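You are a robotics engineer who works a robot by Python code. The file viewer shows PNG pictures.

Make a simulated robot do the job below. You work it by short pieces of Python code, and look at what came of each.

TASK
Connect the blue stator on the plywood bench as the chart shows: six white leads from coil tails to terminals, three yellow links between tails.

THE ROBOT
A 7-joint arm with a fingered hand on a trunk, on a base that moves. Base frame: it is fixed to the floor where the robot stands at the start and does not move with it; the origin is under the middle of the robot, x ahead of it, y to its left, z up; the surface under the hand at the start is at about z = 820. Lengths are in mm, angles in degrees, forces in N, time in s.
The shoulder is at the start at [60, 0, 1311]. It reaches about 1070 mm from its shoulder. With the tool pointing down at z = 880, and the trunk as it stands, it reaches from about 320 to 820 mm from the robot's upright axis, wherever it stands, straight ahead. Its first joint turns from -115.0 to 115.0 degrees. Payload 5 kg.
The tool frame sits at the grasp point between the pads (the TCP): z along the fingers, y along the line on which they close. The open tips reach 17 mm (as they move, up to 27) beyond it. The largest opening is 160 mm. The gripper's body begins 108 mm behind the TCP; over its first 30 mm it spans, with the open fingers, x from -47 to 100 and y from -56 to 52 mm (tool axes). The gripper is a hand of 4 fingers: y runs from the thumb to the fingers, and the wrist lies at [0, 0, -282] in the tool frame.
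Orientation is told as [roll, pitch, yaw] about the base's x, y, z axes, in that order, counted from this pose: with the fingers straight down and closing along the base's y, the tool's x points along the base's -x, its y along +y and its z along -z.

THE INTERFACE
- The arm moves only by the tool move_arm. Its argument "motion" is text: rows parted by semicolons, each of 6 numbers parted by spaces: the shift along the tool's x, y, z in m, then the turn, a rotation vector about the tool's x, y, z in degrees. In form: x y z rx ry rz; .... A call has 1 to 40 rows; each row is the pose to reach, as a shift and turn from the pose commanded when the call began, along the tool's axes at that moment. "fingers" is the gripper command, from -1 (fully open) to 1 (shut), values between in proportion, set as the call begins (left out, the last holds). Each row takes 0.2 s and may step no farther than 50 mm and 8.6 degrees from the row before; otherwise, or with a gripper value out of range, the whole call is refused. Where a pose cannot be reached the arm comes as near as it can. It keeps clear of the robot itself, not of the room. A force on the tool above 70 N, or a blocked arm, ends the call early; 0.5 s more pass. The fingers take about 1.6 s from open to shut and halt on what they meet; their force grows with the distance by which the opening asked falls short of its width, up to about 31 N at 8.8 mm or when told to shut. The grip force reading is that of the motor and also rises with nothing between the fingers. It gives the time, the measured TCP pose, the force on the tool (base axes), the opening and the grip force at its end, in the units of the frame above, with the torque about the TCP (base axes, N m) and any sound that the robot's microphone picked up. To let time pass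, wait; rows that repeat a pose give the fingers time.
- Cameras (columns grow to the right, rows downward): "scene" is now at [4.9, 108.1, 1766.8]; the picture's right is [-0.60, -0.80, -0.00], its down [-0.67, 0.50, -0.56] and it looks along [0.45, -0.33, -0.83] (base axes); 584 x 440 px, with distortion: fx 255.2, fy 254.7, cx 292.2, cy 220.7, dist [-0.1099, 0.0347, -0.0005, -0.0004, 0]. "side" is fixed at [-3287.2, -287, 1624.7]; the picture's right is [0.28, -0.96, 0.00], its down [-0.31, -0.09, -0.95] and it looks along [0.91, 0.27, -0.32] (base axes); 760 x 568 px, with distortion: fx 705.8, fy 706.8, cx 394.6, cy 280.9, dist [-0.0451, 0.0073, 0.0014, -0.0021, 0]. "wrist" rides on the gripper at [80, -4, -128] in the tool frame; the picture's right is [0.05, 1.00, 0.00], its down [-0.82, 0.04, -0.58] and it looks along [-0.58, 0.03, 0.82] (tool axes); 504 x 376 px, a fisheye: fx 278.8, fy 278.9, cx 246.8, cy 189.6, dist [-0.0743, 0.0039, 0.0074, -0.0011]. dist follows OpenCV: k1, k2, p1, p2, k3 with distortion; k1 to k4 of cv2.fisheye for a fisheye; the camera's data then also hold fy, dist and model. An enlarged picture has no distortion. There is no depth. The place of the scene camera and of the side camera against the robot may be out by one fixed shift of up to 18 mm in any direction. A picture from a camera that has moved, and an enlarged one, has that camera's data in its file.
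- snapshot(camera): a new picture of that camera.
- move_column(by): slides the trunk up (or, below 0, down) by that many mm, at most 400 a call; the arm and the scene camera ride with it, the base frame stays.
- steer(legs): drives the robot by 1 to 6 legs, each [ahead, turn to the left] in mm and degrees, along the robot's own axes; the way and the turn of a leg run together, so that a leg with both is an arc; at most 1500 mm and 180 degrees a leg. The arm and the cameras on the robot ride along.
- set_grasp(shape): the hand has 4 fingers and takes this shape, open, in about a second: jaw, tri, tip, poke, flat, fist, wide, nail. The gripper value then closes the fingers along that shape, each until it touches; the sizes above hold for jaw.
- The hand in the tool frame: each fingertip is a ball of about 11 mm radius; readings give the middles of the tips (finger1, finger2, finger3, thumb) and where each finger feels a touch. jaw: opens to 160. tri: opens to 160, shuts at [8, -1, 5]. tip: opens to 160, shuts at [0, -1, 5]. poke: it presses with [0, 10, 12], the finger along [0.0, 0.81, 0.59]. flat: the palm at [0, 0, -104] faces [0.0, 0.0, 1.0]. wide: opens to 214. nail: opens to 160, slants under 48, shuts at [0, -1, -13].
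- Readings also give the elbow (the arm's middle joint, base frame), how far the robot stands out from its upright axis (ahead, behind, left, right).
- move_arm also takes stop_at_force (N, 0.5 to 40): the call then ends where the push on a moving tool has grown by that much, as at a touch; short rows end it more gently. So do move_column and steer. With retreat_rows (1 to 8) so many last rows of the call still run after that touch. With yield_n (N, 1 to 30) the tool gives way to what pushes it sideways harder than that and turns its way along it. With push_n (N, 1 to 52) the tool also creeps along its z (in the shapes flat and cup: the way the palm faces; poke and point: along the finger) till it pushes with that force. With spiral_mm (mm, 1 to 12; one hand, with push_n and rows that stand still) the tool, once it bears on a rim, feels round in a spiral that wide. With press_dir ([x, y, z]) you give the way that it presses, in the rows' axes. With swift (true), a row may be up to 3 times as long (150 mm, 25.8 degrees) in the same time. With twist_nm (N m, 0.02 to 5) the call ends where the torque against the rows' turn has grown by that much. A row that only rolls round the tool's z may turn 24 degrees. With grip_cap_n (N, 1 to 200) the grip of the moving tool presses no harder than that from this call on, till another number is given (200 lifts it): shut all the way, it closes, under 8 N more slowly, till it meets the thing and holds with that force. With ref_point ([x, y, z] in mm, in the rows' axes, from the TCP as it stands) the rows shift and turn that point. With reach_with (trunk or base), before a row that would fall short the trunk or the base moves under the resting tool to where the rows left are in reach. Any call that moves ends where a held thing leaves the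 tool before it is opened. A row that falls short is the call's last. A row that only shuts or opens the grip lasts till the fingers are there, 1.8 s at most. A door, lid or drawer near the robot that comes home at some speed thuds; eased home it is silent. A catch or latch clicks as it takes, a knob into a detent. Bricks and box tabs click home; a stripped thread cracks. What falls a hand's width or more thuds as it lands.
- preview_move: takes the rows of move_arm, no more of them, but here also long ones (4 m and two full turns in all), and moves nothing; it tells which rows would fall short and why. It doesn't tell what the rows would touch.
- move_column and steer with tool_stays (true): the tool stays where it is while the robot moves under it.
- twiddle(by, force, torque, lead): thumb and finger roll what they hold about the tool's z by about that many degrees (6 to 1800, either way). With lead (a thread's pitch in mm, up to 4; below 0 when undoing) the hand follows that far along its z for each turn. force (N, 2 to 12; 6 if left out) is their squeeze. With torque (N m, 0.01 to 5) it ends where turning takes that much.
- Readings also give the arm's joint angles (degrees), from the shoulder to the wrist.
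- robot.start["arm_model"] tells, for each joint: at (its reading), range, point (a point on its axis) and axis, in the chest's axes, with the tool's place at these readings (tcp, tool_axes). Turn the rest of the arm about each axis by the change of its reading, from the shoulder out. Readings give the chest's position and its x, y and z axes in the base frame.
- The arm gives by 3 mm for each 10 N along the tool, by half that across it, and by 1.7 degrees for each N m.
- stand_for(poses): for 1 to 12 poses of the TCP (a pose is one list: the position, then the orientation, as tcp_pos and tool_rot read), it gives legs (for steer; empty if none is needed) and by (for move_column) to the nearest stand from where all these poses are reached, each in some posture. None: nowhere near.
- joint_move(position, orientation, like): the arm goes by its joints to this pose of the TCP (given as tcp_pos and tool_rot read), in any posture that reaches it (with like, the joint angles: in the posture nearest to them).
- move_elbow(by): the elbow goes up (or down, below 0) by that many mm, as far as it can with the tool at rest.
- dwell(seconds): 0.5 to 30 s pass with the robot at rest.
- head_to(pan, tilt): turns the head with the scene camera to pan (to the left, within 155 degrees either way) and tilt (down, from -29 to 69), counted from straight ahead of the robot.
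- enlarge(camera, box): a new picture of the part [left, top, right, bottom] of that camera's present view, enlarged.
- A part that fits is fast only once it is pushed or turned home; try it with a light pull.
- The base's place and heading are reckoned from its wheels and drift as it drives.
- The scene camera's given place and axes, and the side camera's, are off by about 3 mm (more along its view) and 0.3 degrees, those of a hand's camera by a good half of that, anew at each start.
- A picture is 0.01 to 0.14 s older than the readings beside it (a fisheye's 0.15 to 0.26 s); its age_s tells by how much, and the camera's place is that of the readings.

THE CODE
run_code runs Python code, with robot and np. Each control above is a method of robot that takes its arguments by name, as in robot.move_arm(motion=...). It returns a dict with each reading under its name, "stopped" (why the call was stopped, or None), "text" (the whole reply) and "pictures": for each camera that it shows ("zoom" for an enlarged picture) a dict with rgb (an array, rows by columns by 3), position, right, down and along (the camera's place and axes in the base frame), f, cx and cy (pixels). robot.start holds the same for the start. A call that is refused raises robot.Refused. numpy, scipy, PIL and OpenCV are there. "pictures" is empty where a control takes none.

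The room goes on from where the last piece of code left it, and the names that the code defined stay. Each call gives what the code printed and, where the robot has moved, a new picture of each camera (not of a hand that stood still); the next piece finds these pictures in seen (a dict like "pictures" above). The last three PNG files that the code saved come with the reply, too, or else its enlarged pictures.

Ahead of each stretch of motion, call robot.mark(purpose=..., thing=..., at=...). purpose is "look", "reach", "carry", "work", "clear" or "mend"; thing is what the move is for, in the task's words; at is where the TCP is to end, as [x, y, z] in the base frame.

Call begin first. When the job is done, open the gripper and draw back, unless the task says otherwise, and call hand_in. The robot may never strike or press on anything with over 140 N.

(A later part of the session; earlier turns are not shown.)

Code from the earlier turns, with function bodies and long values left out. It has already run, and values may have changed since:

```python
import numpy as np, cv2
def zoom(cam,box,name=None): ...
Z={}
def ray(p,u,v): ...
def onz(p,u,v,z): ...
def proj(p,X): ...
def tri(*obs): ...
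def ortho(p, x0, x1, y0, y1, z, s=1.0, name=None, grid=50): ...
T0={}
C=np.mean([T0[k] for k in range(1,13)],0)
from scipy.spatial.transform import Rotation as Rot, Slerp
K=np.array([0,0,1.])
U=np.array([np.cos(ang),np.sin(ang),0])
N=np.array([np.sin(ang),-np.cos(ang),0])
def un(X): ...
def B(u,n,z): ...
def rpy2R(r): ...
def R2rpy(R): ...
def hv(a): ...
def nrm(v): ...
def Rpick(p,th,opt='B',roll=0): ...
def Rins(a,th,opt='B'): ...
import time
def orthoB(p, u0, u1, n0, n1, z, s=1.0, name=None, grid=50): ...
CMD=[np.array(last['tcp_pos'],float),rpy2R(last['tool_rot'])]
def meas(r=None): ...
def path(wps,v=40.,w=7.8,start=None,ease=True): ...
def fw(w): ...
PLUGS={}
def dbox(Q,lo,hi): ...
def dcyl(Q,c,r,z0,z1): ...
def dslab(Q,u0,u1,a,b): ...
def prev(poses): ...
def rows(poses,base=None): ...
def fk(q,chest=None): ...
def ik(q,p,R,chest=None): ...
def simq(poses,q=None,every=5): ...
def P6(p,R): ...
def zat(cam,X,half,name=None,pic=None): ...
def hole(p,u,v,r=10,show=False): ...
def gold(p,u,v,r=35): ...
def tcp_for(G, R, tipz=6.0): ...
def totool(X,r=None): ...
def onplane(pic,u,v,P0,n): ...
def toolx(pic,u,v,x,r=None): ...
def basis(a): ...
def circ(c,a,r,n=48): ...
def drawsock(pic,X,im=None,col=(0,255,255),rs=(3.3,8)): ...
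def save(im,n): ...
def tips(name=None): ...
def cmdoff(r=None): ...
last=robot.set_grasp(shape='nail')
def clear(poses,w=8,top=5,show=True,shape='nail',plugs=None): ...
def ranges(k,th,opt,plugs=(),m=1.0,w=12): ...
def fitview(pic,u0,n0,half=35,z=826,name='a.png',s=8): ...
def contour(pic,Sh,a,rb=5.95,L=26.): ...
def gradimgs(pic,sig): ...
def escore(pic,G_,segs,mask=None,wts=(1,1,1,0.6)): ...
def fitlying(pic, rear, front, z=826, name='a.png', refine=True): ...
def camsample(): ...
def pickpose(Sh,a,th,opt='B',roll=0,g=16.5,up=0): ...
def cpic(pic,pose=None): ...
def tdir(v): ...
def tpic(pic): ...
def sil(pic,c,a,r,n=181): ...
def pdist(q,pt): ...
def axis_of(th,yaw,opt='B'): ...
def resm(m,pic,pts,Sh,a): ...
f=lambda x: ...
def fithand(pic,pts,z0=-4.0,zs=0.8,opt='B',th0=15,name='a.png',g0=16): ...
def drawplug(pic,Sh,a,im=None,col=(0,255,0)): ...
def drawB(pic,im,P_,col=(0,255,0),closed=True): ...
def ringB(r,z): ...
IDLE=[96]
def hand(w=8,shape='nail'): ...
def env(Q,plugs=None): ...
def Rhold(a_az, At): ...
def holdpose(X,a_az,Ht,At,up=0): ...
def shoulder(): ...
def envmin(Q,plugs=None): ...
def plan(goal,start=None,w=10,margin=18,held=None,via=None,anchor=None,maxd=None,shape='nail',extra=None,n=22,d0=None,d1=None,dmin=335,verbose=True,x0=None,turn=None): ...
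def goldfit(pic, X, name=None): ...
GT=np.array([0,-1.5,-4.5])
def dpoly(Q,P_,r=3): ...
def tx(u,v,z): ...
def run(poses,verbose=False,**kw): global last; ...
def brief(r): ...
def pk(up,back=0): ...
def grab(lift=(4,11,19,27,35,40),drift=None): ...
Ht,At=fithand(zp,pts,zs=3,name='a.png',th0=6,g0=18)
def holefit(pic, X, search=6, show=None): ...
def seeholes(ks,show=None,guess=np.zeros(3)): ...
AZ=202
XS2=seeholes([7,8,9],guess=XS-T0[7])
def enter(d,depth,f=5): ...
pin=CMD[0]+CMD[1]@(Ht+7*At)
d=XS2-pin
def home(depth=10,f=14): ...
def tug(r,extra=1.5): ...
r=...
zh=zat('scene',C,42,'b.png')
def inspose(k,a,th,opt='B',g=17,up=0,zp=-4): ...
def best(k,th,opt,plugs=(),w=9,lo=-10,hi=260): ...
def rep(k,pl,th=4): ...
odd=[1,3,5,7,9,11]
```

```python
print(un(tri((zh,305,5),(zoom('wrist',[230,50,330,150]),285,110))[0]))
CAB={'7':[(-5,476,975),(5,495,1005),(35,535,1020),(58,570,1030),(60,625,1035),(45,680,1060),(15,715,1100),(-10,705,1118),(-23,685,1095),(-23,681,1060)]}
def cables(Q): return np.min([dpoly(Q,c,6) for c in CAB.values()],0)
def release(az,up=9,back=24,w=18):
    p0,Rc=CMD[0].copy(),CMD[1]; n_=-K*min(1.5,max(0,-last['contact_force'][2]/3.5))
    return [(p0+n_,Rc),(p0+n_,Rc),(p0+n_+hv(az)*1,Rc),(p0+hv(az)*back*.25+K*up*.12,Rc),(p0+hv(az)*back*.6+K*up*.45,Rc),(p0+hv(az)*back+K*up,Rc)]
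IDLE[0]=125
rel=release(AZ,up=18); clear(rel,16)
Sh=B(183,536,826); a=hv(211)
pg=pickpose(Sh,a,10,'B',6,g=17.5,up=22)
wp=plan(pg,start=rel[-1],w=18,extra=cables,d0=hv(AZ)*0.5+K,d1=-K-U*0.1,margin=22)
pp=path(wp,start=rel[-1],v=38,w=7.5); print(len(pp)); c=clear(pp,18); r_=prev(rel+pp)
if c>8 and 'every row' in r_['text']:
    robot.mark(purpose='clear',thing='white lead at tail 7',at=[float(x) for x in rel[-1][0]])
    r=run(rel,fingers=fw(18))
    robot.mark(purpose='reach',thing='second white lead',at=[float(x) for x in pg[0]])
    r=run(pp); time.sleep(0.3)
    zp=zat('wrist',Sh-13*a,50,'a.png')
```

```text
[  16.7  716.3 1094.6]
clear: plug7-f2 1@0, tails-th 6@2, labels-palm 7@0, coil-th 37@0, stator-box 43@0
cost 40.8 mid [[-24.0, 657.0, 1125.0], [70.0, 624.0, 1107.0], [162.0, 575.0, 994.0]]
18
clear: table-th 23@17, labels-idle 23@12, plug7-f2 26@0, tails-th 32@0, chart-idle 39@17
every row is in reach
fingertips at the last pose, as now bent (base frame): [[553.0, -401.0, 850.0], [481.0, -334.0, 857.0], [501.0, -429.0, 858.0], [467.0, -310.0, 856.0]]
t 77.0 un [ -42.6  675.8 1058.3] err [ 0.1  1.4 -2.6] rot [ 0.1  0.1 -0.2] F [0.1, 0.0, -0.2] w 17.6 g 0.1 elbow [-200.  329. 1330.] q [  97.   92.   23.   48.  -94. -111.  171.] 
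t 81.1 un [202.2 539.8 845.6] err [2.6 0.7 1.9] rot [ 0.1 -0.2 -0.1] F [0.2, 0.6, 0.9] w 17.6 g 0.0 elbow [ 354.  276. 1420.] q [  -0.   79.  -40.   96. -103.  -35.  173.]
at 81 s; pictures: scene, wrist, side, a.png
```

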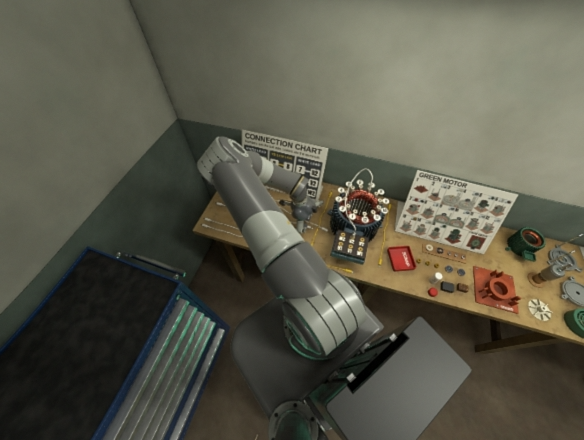

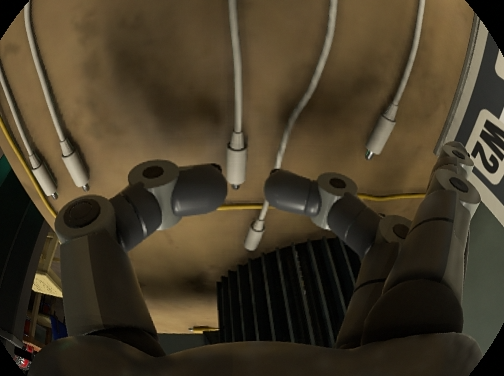

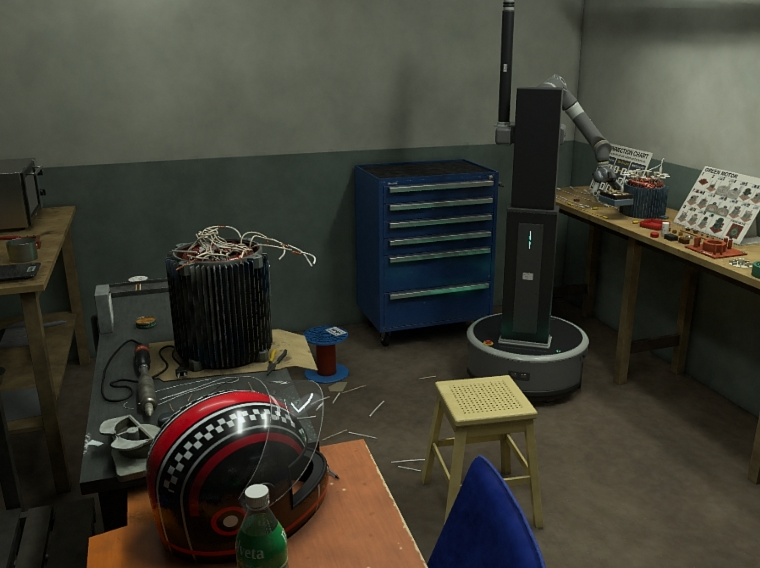

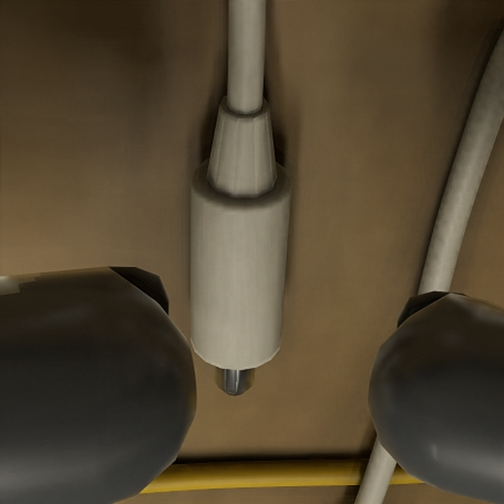

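```python
def mixpic(pic):
    q=cpic(pic); d=pic['position']-q['position']; q['position']=q['position']+d*np.array([0.4,0.4,0.8]); return q
Sh,a=fitlying(mixpic(zp),(242,181),(236,341),name='b.png')
def descend(Sh,a,th=10,opt='B',roll=6,g=17.5,side=0,yaw=None,top=None):
    R=Rpick(a if yaw is None else hv(yaw),th,opt,roll); y=nrm(R[:,1]*[1,1,0])
    P0=Sh-a*g+y*side-R@GT; h0=CMD[0][2]-P0[2]
    hs=[h for h in (26,21,16,12,8,5,3,1.5,0.5,-0.5,-1.5,-2.5,-3.5) if h<h0-2]
    lat=(CMD[0]-P0)*[1,1,0]; sl=Slerp([0,1],Rot.from_matrix([CMD[1],R]))
    pp=[(P0+K*h+lat*max(0,1-(i+1)/3),sl(min(1,(i+1)/3)).as_matrix()) for i,h in enumerate(hs)]
    r=run(pp,stop_at_force=3.0); time.sleep(0.2); print('above plan %.1f'%(CMD[0][2]-P0[2])); return r
r=descend(Sh,a,side=-1)
zz=tips('a.png')
```

```text
shoulder [181.1 533.4 826. ] dir 210.7
t 84.0 un [198.4 536.1 820.8] err [ 0.8  0.5 -0. ] rot [ 0.1 -0.2  0.1] F [0.0, -0.1, 1.6] w 17.8 g 0.1 elbow [ 347.  282. 1401.] q [   1.   82.  -38.   94. -101.  -33.  171.] STOP stopped in row 11: the force on the tool changed by as much as was ask
    ['touch: [-, -, -, [7.9, -23.2, -3.2]]']
above plan -0.9
at 84 s; pictures: scene, wrist, side, b.png, a.png
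```

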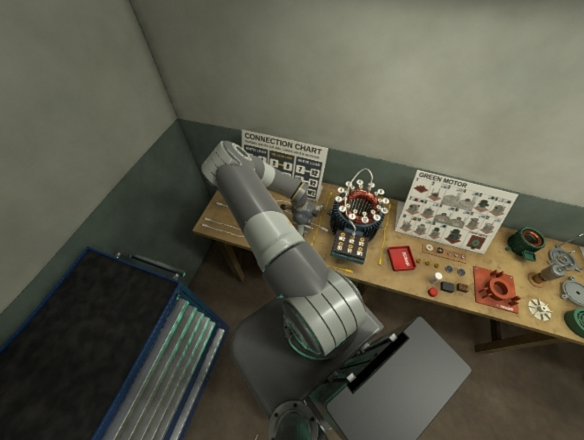

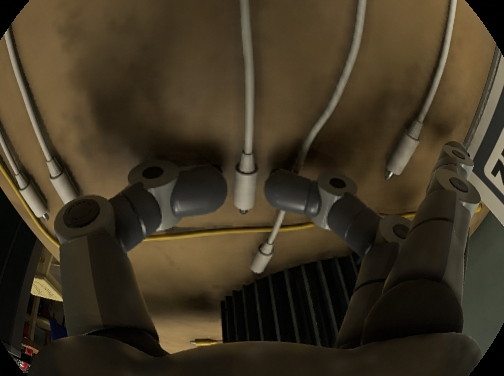

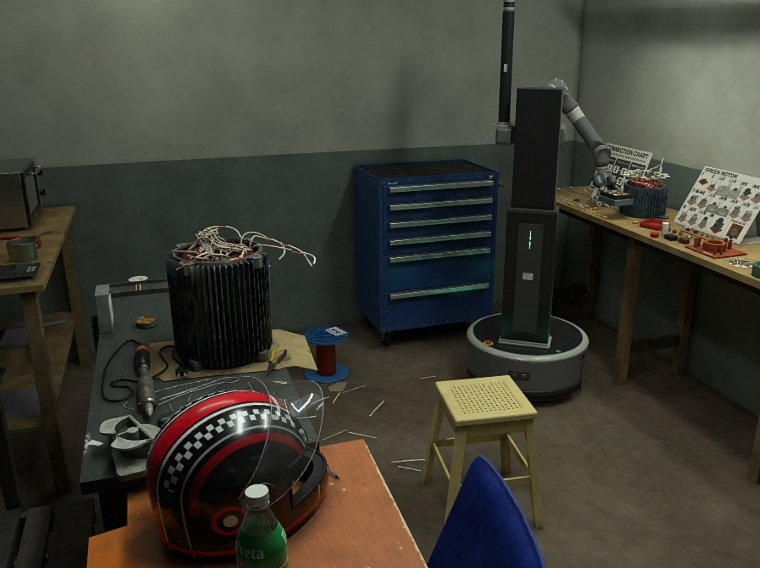

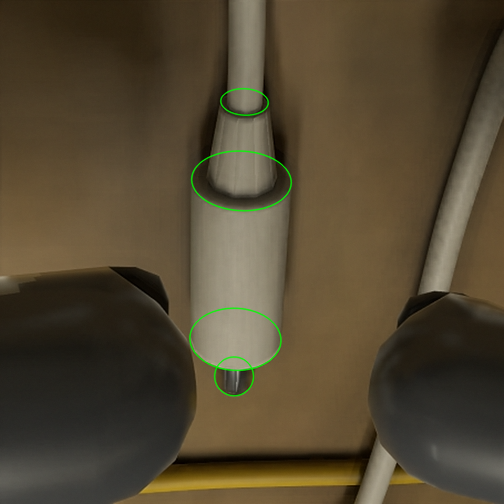

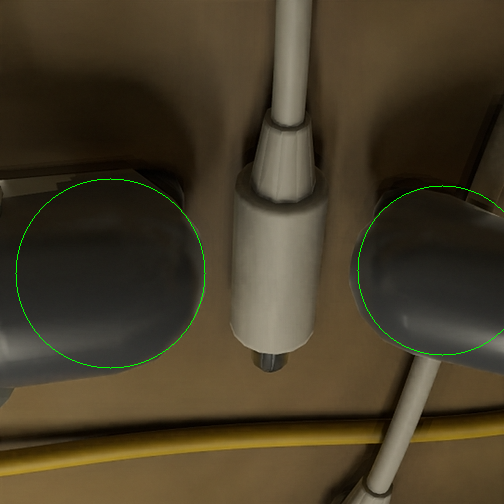

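```python
def liftup(drift=np.zeros(3)):
    p0,Rc=CMD[0].copy(),CMD[1]
    return run([(p0+K*h+drift*d,Rc) for h,d in ((4,0),(11,0),(19,0.1),(28,0.4),(38,1))])
HT0,AT0=np.array([-17,-2.3,-2.8]),axis_of(4.5,0)
def carry(k,az,opt='B',up=22,off=8,**kw):
    Ht_=HT0*[1 if opt=='B' else -1,1,1]; At_=axis_of(4.5,0,opt); IDLE[0]=96
    pe=holdpose(T0[k]+hv(az)*off,az,Ht_,At_,up=up)
    kw.setdefault('d0',K); kw.setdefault('d1',-K*0.5-hv(az)*0.5)
    wp=plan(pe,w=8,held=(Ht_,At_),**kw); pp=path(wp,start=kw.get('start'),v=28,w=6.8); print(len(pp),'rows'); c=clear(pp,8,top=4)
    r_=robot.preview_move(motion=rows((pp+[holdpose(T0[k],az,Ht_,At_,up=-5)])[-40:])); print(r_['text'].split('\n')[0])
    return pp,c>4 and 'every row' in r_['text']
r=grab()
if r['width']>2.0:
    robot.mark(purpose='carry',thing='second white lead to terminal V2',at=[float(x) for x in T0['V2']+K*17])
    r=liftup(-N*4)
    AZ=155
    pp,ok=carry('V2',AZ,extra=cables,d0=K-N*0.6)
    if ok and r['width']>2:
        r=run(pp,fingers=1,grip_cap_n=20); time.sleep(0.6)
zp=zoom('wrist',[210,146,284,220],'a.png')
```

```text
t 86.1 un [198.8 536.  820.7] err [1.2 0.4 0.8] rot [-0.1 -0.3  0.1] F [0.2, -1.2, 2.8] w 4.9 g 5.4 elbow [ 347.  282. 1401.] q [   1.   82.  -38.   94. -101.  -33.  171.] 
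    ['mean force: [-0.24, -0.32, 2.86]', 'touch: [[33.0, 105.6, 5.5], [1.4, 4.2, -7.9], -, [0.4, -7.3, -7.1]]']
   tips [[29.9, 108.1, -3.2], [-0.2, 12.2, -12.5], [-30.8, 108.0, -3.4], [-0.5, -16.2, -13.2]]
t 87.6 un [198.7 532.1 856.8] err [ 1.   0.5 -1.1] rot [ 0.1 -0.2  0.3] F [-0.2, 0.1, 0.1] w 4.3 g 4.9 elbow [ 349.  270. 1432.] q [  -1.   77.  -40.   99. -102.  -35.  170.] 
    ['touch: [-, [0.0, 3.9, -7.6], -, [0.3, -5.8, -8.1]]']
cost 41.9 mid [[169.0, 472.0, 997.0], [76.0, 439.0, 1062.0], [-26.0, 437.0, 1039.0]]
20 rows
clear: labels-idle 17@6, plugU2-th 25@19, board-th 26@19, tails-idle 33@8
every row is in reach
t 92.2 un [-49.1 474.4 976. ] err [ 0.3  0.4 -1.3] rot [ 0.3 -0.  -0. ] F [-0.6, -0.3, 0.4] w 1.6 g 19.7 elbow [-229.  310. 1382.] q [ 100.   83.   -4.  115.  -37. -116.  112.] 
    ['touch: [-, [-0.6, 3.7, -1.7], -, [0.0, -6.3, -3.1]]']
at 93 s; pictures: scene, wrist, side, a.png
```

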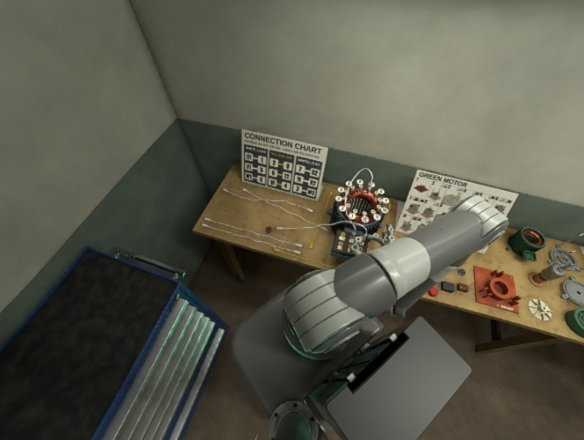

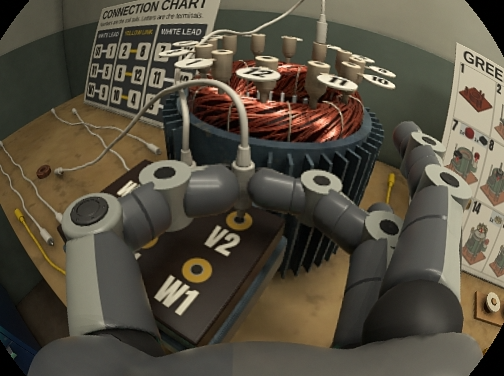

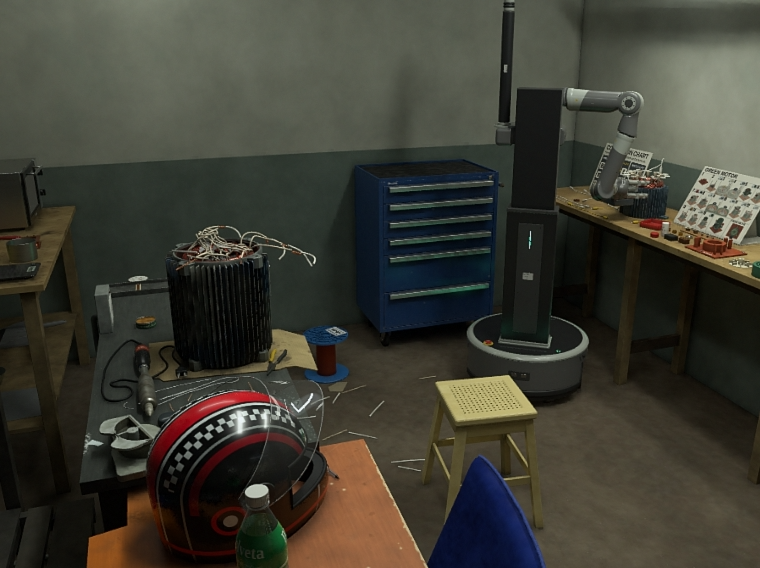

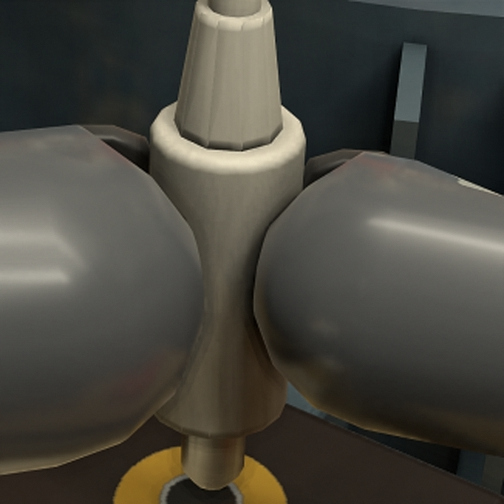

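```python
pts=dict(front=[(157,417),(180,430),(214,437),(250,433),(275,421),(286,402)],rear=[(149,134),(305,139),(160,110),(292,112),(228,174)],cone=[(195,6),(271,7)],tip=[(212,490),(189,479),(235,480),(181,458),(244,459)])
Ht,At=fithand(zp,pts,zs=2,name='a.png',th0=3,g0=17)
# regular terminal grid
for k,(du,dn) in dict(W1=(-40,0),V1=(0,0),U1=(40,0),V2=(-40,45),U2=(0,45),W2=(40,45)).items(): T0[k]=B(-5.55+du+dn*0.008,430.85+dn-du*0.009,938.8)
def seeterm(ks,guess=np.zeros(3)):
    out={}; rs={}; pic=robot.snapshot(camera='wrist')['pictures']['wrist']
    for k in ks:
        z_=cpic(zat('wrist',T0[k],40,None,pic)); X,rad=goldfit(z_,T0[k]+guess); X2,r2_,sc_=holefit(z_,X,search=1.5)
        print(k,un(X),'shift',un(X-T0[k]),'r %.2f'%rad,'hole',un(X2-X),'r %.2f score %.0f'%(r2_,sc_)); out[k]=X; rs[k]=rad
    cam=cpic(pic)['position']; print('pic minus CMD',un(pic['position']-cam))
    sc_=1
    if len(ks)>1:
        A_=np.array([out[k] for k in ks]);B_=np.array([T0[k] for k in ks]); sc_=np.linalg.norm((A_-A_.mean(0))[:,:2])/np.linalg.norm((B_-B_.mean(0))[:,:2]); print('scale %.4f'%sc_,'-> dz %.1f'%((cam[2]-A_[0,2])*(1-1/sc_)))
    return cam+(out[ks[0]]-cam)/sc_
XS=seeterm(['V2','W1']); print(un(XS)); save(drawplug(tpic(zp),Ht,At),'a.png')
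for az in (150,155,160,165): print(az,end=' '); clear([holdpose(T0['V2'],az,Ht,At)],6,top=3)
```

```text
g 17.8 y -2.5 z -3.1 tilt 0.5 yaw 0.3 rms 1.1 pin [-24.8  -2.4  -2.9]
V2 [-45.3 474.6 938.8] shift [-0.2 -1.6  0. ] r 8.45 hole [0.3 0.6 0. ] r 3.28 score 24
W1 [-45.7 429.1 938.8] shift [-0.1 -2.2  0. ] r 8.45 hole [0.2 0.1 0. ] r 3.28 score 30
pic minus CMD [ 0.4 -1.2 -1.5]
scale 1.0130 -> dz 1.7
[-46.1 473.3 940.5]
150 clear: board-th 3@0, plugU2-th 13@0, stator-f2 26@0
155 clear: board-th 3@0, plugU2-th 15@0, stator-f2 24@0
160 clear: board-th 3@0, stator-idle 17@0, plugU2-th 18@0
165 clear: board-th 3@0, stator-idle 9@0, plugU2-th 20@0
at 96 s; pictures: a.png
```

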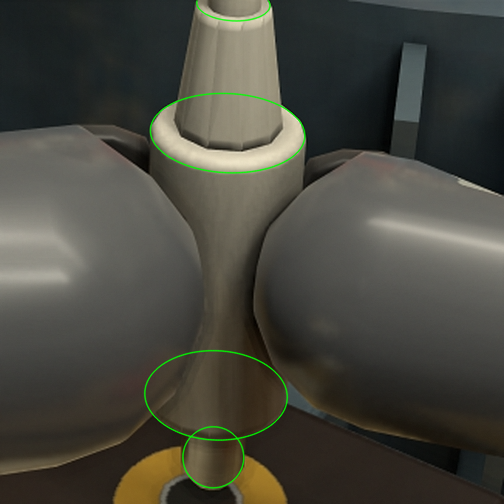

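```python
def hover(XS,az,up=12.5,extra=1.0,opt='B'):
    A2=Rot.from_rotvec([0,extra if opt=='B' else -extra,0],degrees=True).as_matrix()@At
    R=Rhold(az,A2); p=XS+K*(up-7)-R@(Ht+7*At)
    pp=path([(p+K*min(4,max(1,(CMD[0]-p)[2]*0.5)),R),(p,R)],v=6,w=2); r=run(pp); time.sleep(0.5); return r
r=hover(XS,AZ)
zp=zoom('wrist',[210,152,284,226],'a.png')
XS2=seeterm(['V2','W1'],XS-T0['V2']); pin=CMD[0]+CMD[1]@(Ht+7*At); print(un(XS2),'offset',un(XS2-pin))
im=drawplug(tpic(zp),Ht,At); cb=cpic(zp); im=drawsock(cb,np.r_[pin[:2],XS2[2]],im,rs=(3.25,8.4)); save(im,'a.png')
```

```text
t 96.9 un [-46.4 479.3 969.3] err [ 0.1  1.7 -1.4] rot [0.2 0.1 0. ] F [-0.4, 0.3, -0.3] w 1.6 g 20.2 elbow [-230.  303. 1366.] q [ 101.   86.   -3.  112.  -38. -117.  113.] 
    ['touch: [-, [-0.5, 4.3, -1.9], -, [0.0, -7.2, -2.9]]']
V2 [-46.5 470.3 940.5] shift [-1.3 -5.9  1.7] r 8.27 hole [0.3 0.6 0. ] r 3.21 score 29
W1 [-46.8 425.8 940.5] shift [-1.2 -5.4  1.7] r 8.21 hole [0.2 0.2 0. ] r 3.19 score 32
pic minus CMD [-0.4  1.8 -1.2]
scale 0.9881 -> dz -1.4
[-45.8 471.6 939.1] offset [ 0.3 -1.7 -6.9]
at 97 s; pictures: scene, wrist, side, a.png
```

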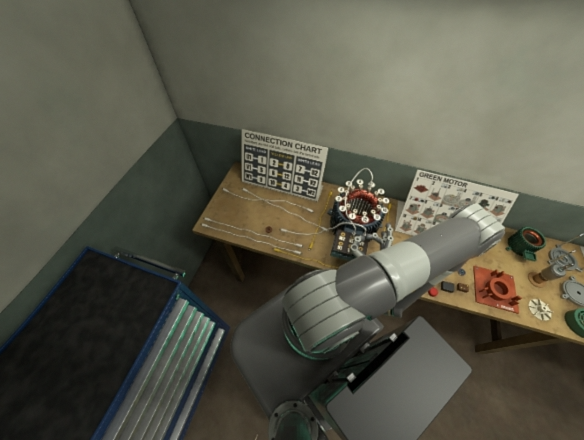

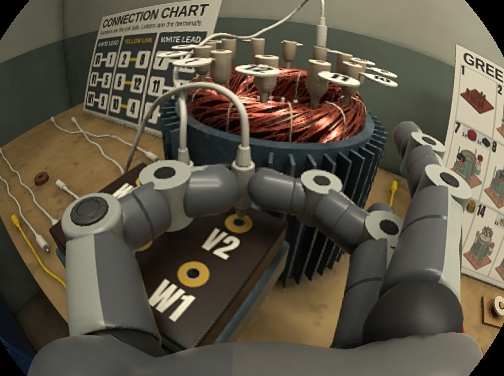

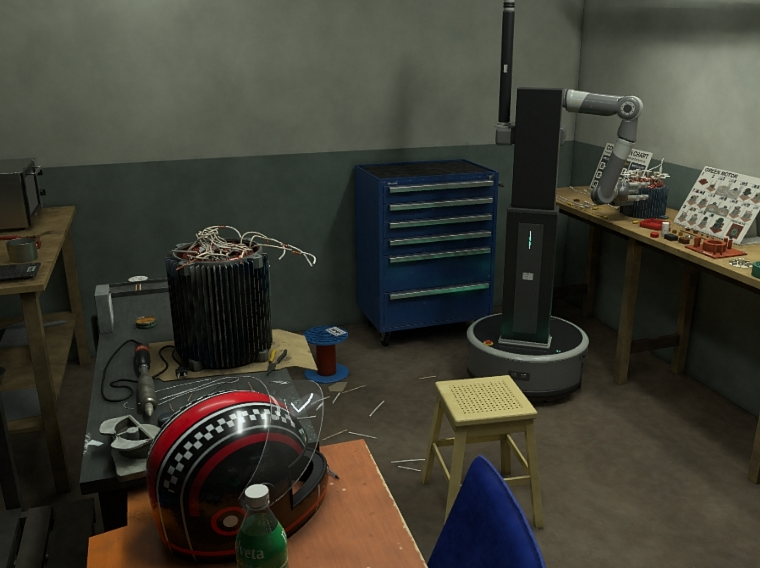

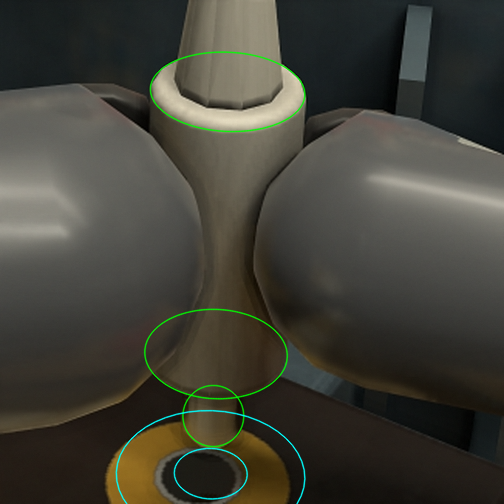

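```python
def plugin(d,gap,what):
    # d: sideways correction, gap: height of the pin's centre over the socket's top
    robot.mark(purpose='work',thing=what,at=[float(x) for x in CMD[0]+d-K*(gap+7)])
    z0=CMD[0][2]; r=enter(d,gap+4.5); went=z0-CMD[0][2]; print('pin in by about %.1f'%(went-gap+2.7))
    if went-gap+2.7<2.2 and r['stopped']: print('NOT IN'); return r,False
    r2=home(round(gap+7-went+4.2,1)); ok='snap' in r2['text'] or 'snap' in r['text']
    if ok: r2=tug(r2)
    time.sleep(0.2); return r2,ok
r,ok=plugin(B(0.45,-1.3,0),6.9,'white lead into terminal V2'); print(ok)
zp=zoom('wrist',[210,152,284,226],'a.png')
zh=zat('scene',B(270,470,826),45,'c.png'); zf=zoom('wrist',[20,145,100,225],'b.png')
```

```text
t 99.2 un [-44.9 478.1 963.2] err [ 1.2  1.8 -0. ] rot [ 0.3  0.2 -0.1] F [0.1, 0.7, -3.4] w 1.5 g 19.2 elbow [-234.  303. 1360.] q [ 101.   87.   -3.  111.  -38. -117.  113.] STOP stopped in row 9: the force on the tool changed by as much as was aske
    ['touch: [-, [-3.0, 3.4, -2.0], -, [-2.1, -7.1, -2.8]]']
went [ 0.4 -1.3 -7.5]
pin in by about 3.3
t 101.5 un [-46.  476.6 956.8] err [0.1 0.3 4.2] rot [-0.1 -0.1  0.2] F [-0.3, -0.8, 10.1] w 1.5 g 20.3 elbow [-231.  302. 1348.] q [ 101.   88.   -2.  110.  -38. -117.  113.] 
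    ['touch: [-, [-2.9, 3.1, -1.9], -, [-1.2, -7.5, -4.1]]', 'heard: snap']
went [  0.    0.  -10.6]
t 102.4 un [-45.1 477.  957.6] err [ 1.   0.7 -0.1] rot [ 0.2  0.2 -0.1] F [0.1, -0.4, -7.5] w 1.3 g 19.7 elbow [-231.  301. 1351.] q [ 101.   88.   -3.  110.  -38. -117.  113.] 
    ['mean force: [1.17, -0.33, -6.88]', 'touch: [-, [-3.4, 3.9, -2.0], -, [-1.6, -7.3, -4.8]]']
True
at 102 s; pictures: scene, wrist, side, a.png, c.png, b.png
```

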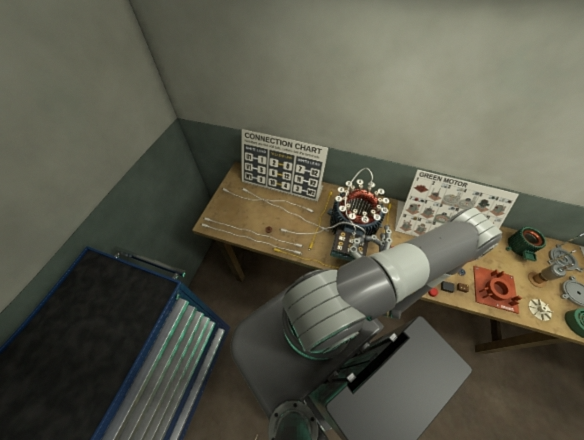

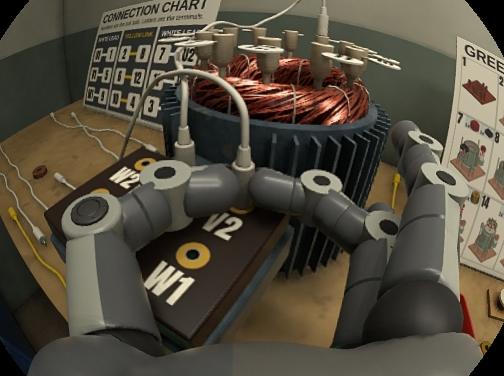

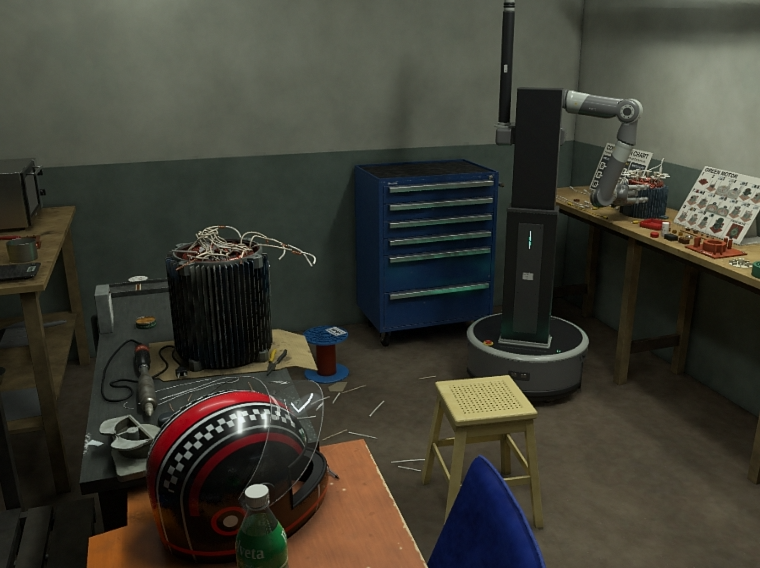

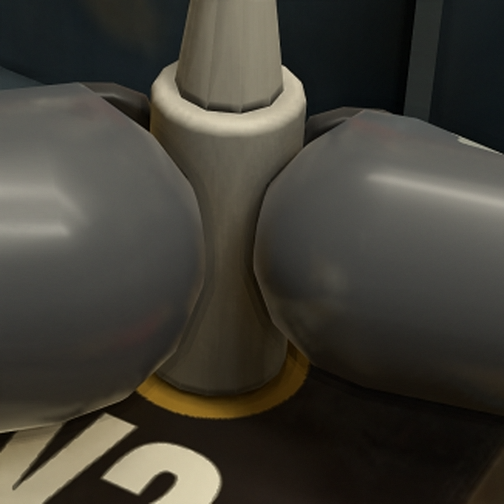

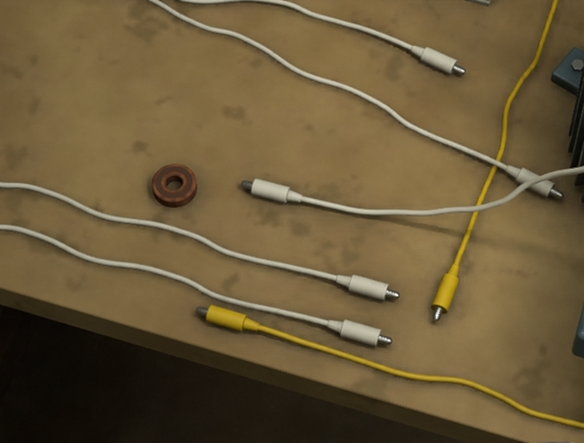

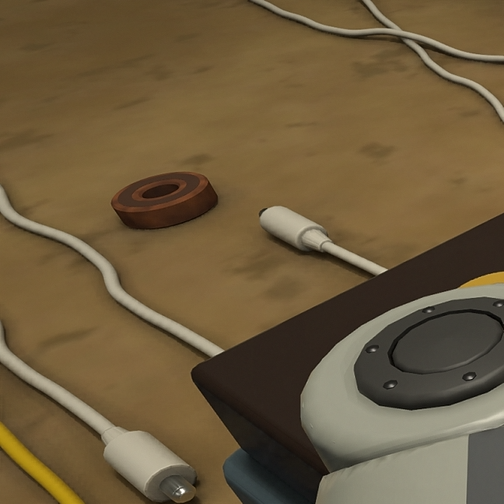

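```python
PLUGS['V2']=1
Sh,a=fitlying(zf,(311,238),(275,220),name=None)
CAB['cur']=[(-45,476,975),(-38,476,1000),(-10,470,1010),(30,468,985),(70,468,930),(130,468,865),(210,470,828),(275,474,826)]
def gopick(Sh,a,opt,what,az=None,th=10,roll=6,up=22,turn=None,relup=9,back=24,yaw=None,d0=None,**kw):
    IDLE[0]=125
    rel=release(az,up=relup,back=back) if az is not None else []
    st=rel[-1] if rel else None
    pg=pickpose(Sh,a if yaw is None else hv(yaw),th,opt,roll,g=17.5,up=up)
    wp=plan(pg,start=st,w=18,extra=cables,d0=d0 if d0 is not None else (hv(az)+K*0.6 if az is not None else K),d1=-K,turn=turn,**kw)
    pp=path(wp,start=st,v=36,w=7.5); print(len(pp),'rows'); c=clear(pp,18,top=4)
    r_=robot.preview_move(motion=rows((rel+pp)[-40:])); print(r_['text'].split('\n')[0])
    if c>5 and 'every row' in r_['text']:
        if rel:
            robot.mark(purpose='clear',thing='the plug just pressed home',at=[float(x) for x in rel[-1][0]]); run(rel,fingers=fw(18))
        robot.mark(purpose='reach',thing=what,at=[float(x) for x in pg[0]-K*up]); r=run(pp); time.sleep(0.3)
        return zat('wrist',Sh-13*a,50,'a.png')
zp=gopick(Sh,a,'B','other plug of the V2 lead',az=AZ,turn=-1)
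```

```text
shoulder [308.2 478.8 826. ] dir 36.0
cost 136.6 mid [[5.0, 449.0, 967.0], [137.0, 440.0, 954.0], [243.0, 445.0, 924.0]]
26 rows
clear: board-th 16@6, plugU2-f2 19@5, plugV2-f2 19@3, table-th 23@25
every row is in reach
t 104.1 un [-57.9 455.2 968.1] err [ 0.2 -0.3  1.4] rot [ 0.2  0.2 -0.1] F [-0.5, 0.4, -0.5] w 18.3 g 0.1 elbow [-236.  295. 1361.] q [ 102.   87.   -5.  112.  -38. -120.  114.] 
t 110.8 un [292.9 477.9 844.9] err [1.4 0.8 1.2] rot [ 0.1  0.1 -0.1] F [0.0, 0.1, 0.1] w 18.0 g 0.1 elbow [ -84.  395. 1315.] q [ 80.  96.  60.  98. 106. -63.  89.]
at 111 s; pictures: scene, wrist, side, a.png
```

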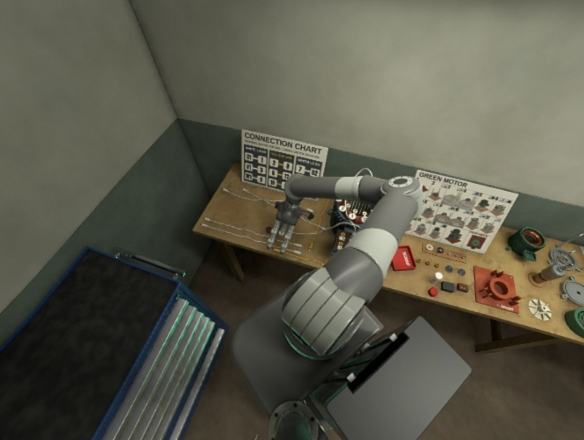

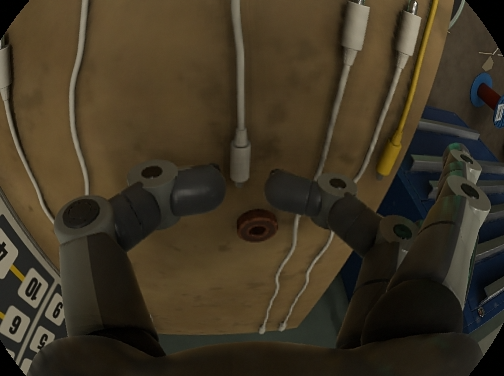

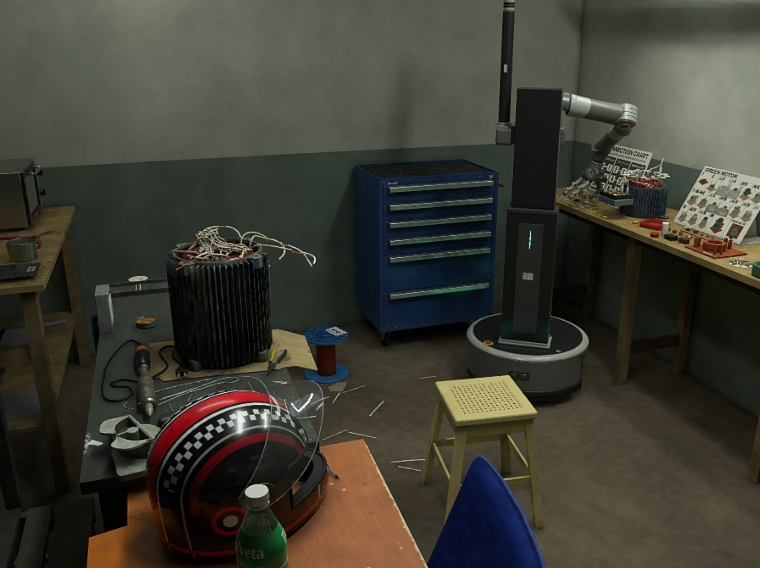

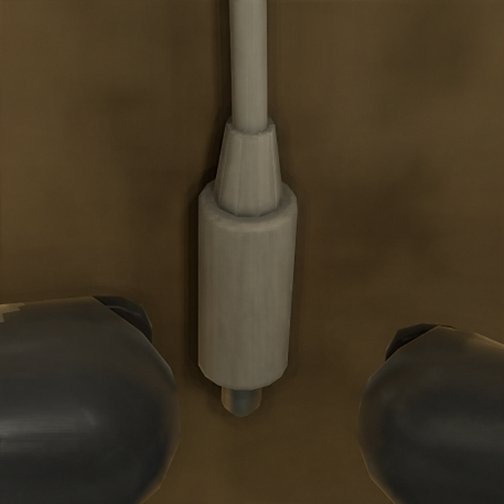

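```python
Sh,a=fitlying(mixpic(zp),(248,204),(244,359),name='b.png')
r=descend(Sh,a)
if abs(CMD[0][2]-821)<2.5:
    r=grab()
    if r['width']>2.0:
        robot.mark(purpose='carry',thing='other plug of the V2 lead to tail 11',at=[float(x) for x in T0[11]+K*17])
        r=liftup(-U*8); del CAB['cur']; IDLE[0]=96
        AZ=150
        pe=holdpose(B(-35,572,1125),AZ,HT0,AT0)
        wp=plan(pe,w=8,held=(HT0,AT0),extra=cables,anchor=T0['V2']+K*40,maxd=330,turn=1,d0=K-U*0.5,d1=-K,via=[(0.5,B(95,470,1175),0.25),(0.78,B(-20,545,1205),0.25)])
        pp=path(wp,v=30,w=7); c=clear(pp,8); r_=robot.preview_move(motion=rows(pp)); print(len(pp),r_['text'].split('\n')[0])
        if c>8 and 'every row' in r_['text'] and r['width']>2:
            r=run(pp,fingers=1,grip_cap_n=20); time.sleep(1.0)
            zh=zat('scene',C,45,'a.png'); zs=zat('side',C+K*30,45,'c.png')
```

```text
shoulder [310.3 479.6 826. ] dir 36.3
t 113.6 un [295.1 477.9 821.5] err [ 1.5 -0.1 -0. ] rot [ 0.2 -0.1  0.1] F [0.3, -0.3, 1.2] w 18.6 g 0.0 elbow [ -78.  396. 1296.] q [ 79.  99.  60.  95. 104. -62.  87.] STOP stopped in row 11: the force on the tool changed by as much as was ask
    ['touch: [-, -, -, [7.9, -23.1, -1.6]]']
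above plan -0.2
t 115.8 un [295.1 477.4 819.9] err [ 1.5 -0.6  0.7] rot [0.4 0.3 0.2] F [-0.3, 0.4, 5.7] w 4.3 g 8.6 elbow [ -75.  393. 1292.] q [ 79.  99.  60.  95. 104. -63.  87.] 
    ['mean force: [-0.43, -0.1, 4.16]', 'touch: [[31.9, 106.8, 8.3], [-3.4, 4.8, -4.8], -, [-1.7, -7.3, -6.6]]']
   tips [[30.0, 109.0, -2.0], [-0.1, 12.2, -12.0], [-29.9, 97.3, 3.4], [-0.2, -15.5, -13.9]]
t 117.3 un [286.3 478.  857.5] err [0.7 0.1 0.3] rot [0.3 0.  0.2] F [1.2, 0.2, -1.4] w 4.3 g 8.0 elbow [ -90.  393. 1324.] q [ 81.  96.  61.  99. 106. -64.  88.] 
    ['touch: [-, [-2.9, 4.3, -5.5], -, [-3.2, -5.9, -6.3]]']
cost 132.3 mid [[203.0, 455.0, 1041.0], [89.0, 475.0, 1177.0], [-12.0, 540.0, 1206.0]]
clear: table-idle 38@0, labels-cam 63@1, stator-cam 77@0, tails-idle 85@26, coil-cam 92@1
27 would fall short: row 15, 16, 17, 18, 19, 20, 21 (row 15: joint 1, 5 at its end (1 is at the shoulder); short by 15.0 mm and 3.0 degrees; another posture of the arm reaches the last pose; with reach_with the robot looks for a place from which the rows are in reach)
at 117 s; pictures: scene, wrist, side, b.png
```

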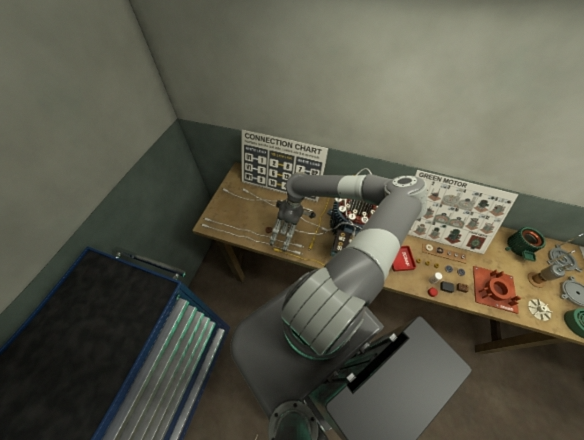

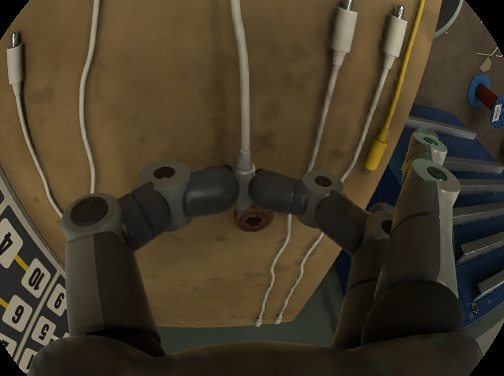

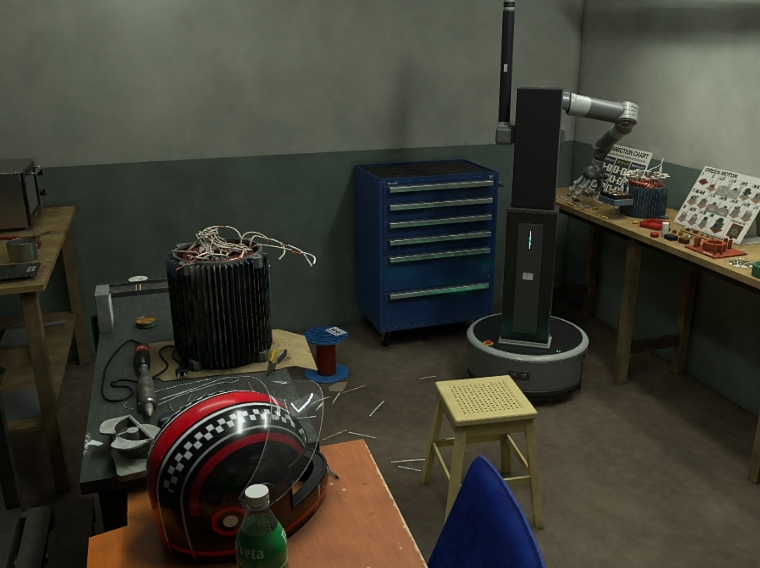

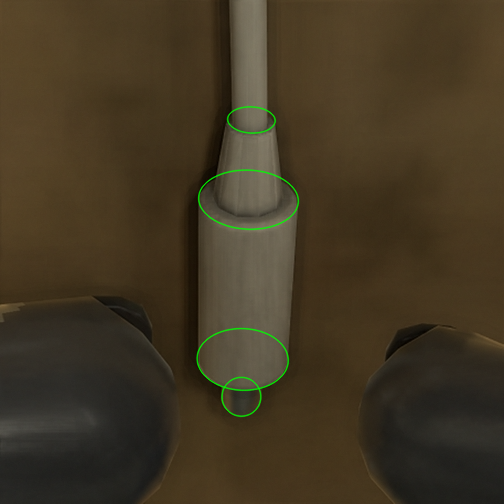

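```python
def pv(pp):
    t=robot.preview_move(motion=rows(pp[-40:]))['text'].split('\n')[0]; return t[:150]
def blend(R0_,R1_,fy,fp,turn=1):
    # part of the yaw about the vertical (fy) and part of the remaining tilt (fp)
    def az(R): return np.arctan2(R[1,1],R[0,1])
    dy=(az(R1_)-az(R0_))%(2*np.pi)
    if turn<0: dy-=2*np.pi
    Rt=Rot.from_rotvec(-K*dy).as_matrix()@R1_
    Rm=Slerp([0,1],Rot.from_matrix([R0_,Rt]))(fp).as_matrix()
    return Rot.from_rotvec(K*dy*fy).as_matrix()@Rm
Ps=[B(205,465,1010),B(95,500,1150),B(-15,560,1185)]
cands={}
for nm_,fr in dict(a=[(0.3,0.1),(0.75,0.35),(1,0.8)],b=[(0.5,0.05),(0.95,0.3),(1,0.8)],c=[(0.15,0.3),(0.55,0.6),(0.95,0.9)],d=[(0.35,0.25),(0.7,0.55),(0.95,0.9)],e=[(0.6,0.2),(1.05,0.55),(1.05,0.9)]).items():
    wp=[(P_,blend(CMD[1],pe[1],*f)) for P_,f in zip(Ps,fr)]+[pe]
    pp=path(wp,v=30,w=7); cands[nm_]=pp; print(nm_,len(pp),pv(pp)); clear(pp,8,top=3)
```

```text
a 26 every row is in reach
clear: table-idle 39@0, labels-cam 64@1, stator-cam 78@0
b 28 would fall short: row 20 (row 20: joint 1 at its end (1 is at the shoulder); short by 6.0 mm and 2.0 degrees; another posture of the arm reaches the l
clear: table-idle 36@0, labels-idle 57@11, board-idle 72@6
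c 25 would fall short: row 16, 17, 18, 19, 20, 21, 22, 23, 24, 25 (row 16: joint 4 at its end (1 is at the shoulder); short by 12.0 mm and 5.0 degrees; ano
clear: table-idle 40@0, labels-cam 77@1, stator-cam 82@0
d 24 would fall short: row 15, 16, 17, 18, 19, 20, 21, 22, 23, 24 (row 15: joint 4 at its end (1 is at the shoulder); short by 8.0 mm and 3.0 degrees; anot
clear: table-idle 38@0, labels-cam 75@1, stator-cam 81@0
e 28 every row is in reach
clear: table-idle 33@0, labels-idle 48@13, board-idle 67@7
at 117 s; pictures: scene, wrist, side
```

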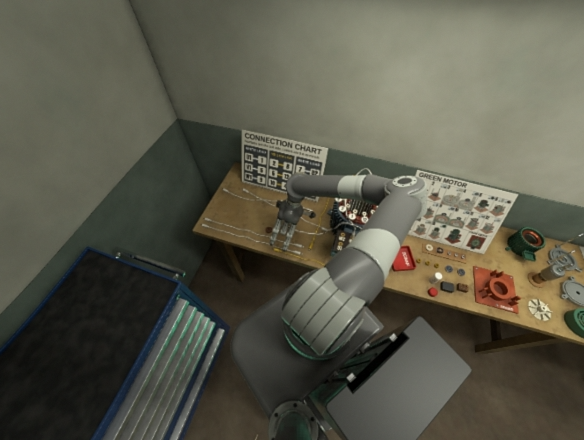

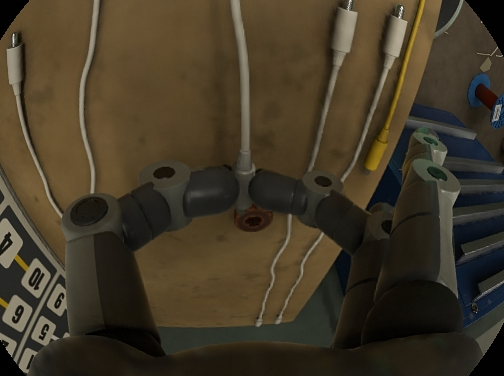

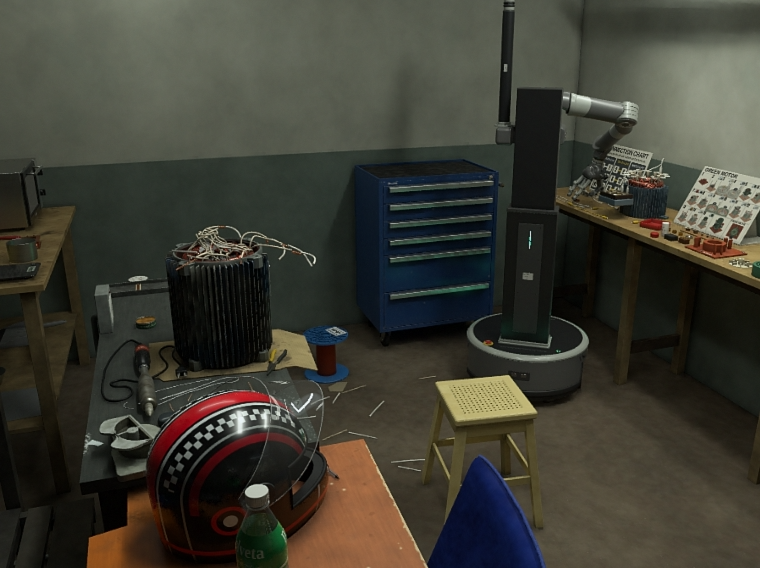

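```python
pp=cands['a']; t=pv(pp+[holdpose(T0[11],AZ,HT0,AT0,up=30),holdpose(T0[11],AZ,HT0,AT0,up=-5)]); print(t)
if 'every' in t:
    r=run(pp,fingers=1,grip_cap_n=20); time.sleep(1.0)
    zh=zat('scene',C,45,'a.png'); zs=zat('side',C+K*30,45,'c.png')
```

```text
every row is in reach
t 124.1 un [ -34.8  579.  1141.6] err [ 0.5  2.2 -0.1] rot [ 0.   0.  -0.2] F [0.3, 0.4, -0.7] w 1.8 g 20.8 elbow [-231.  247. 1542.] q [110.  59.  19. 128. -42. -86. 103.] 
    ['touch: [-, [-2.7, 3.8, -3.5], -, [-1.8, -6.8, -4.3]]']
at 124 s; pictures: scene, wrist, side, a.png, c.png
```

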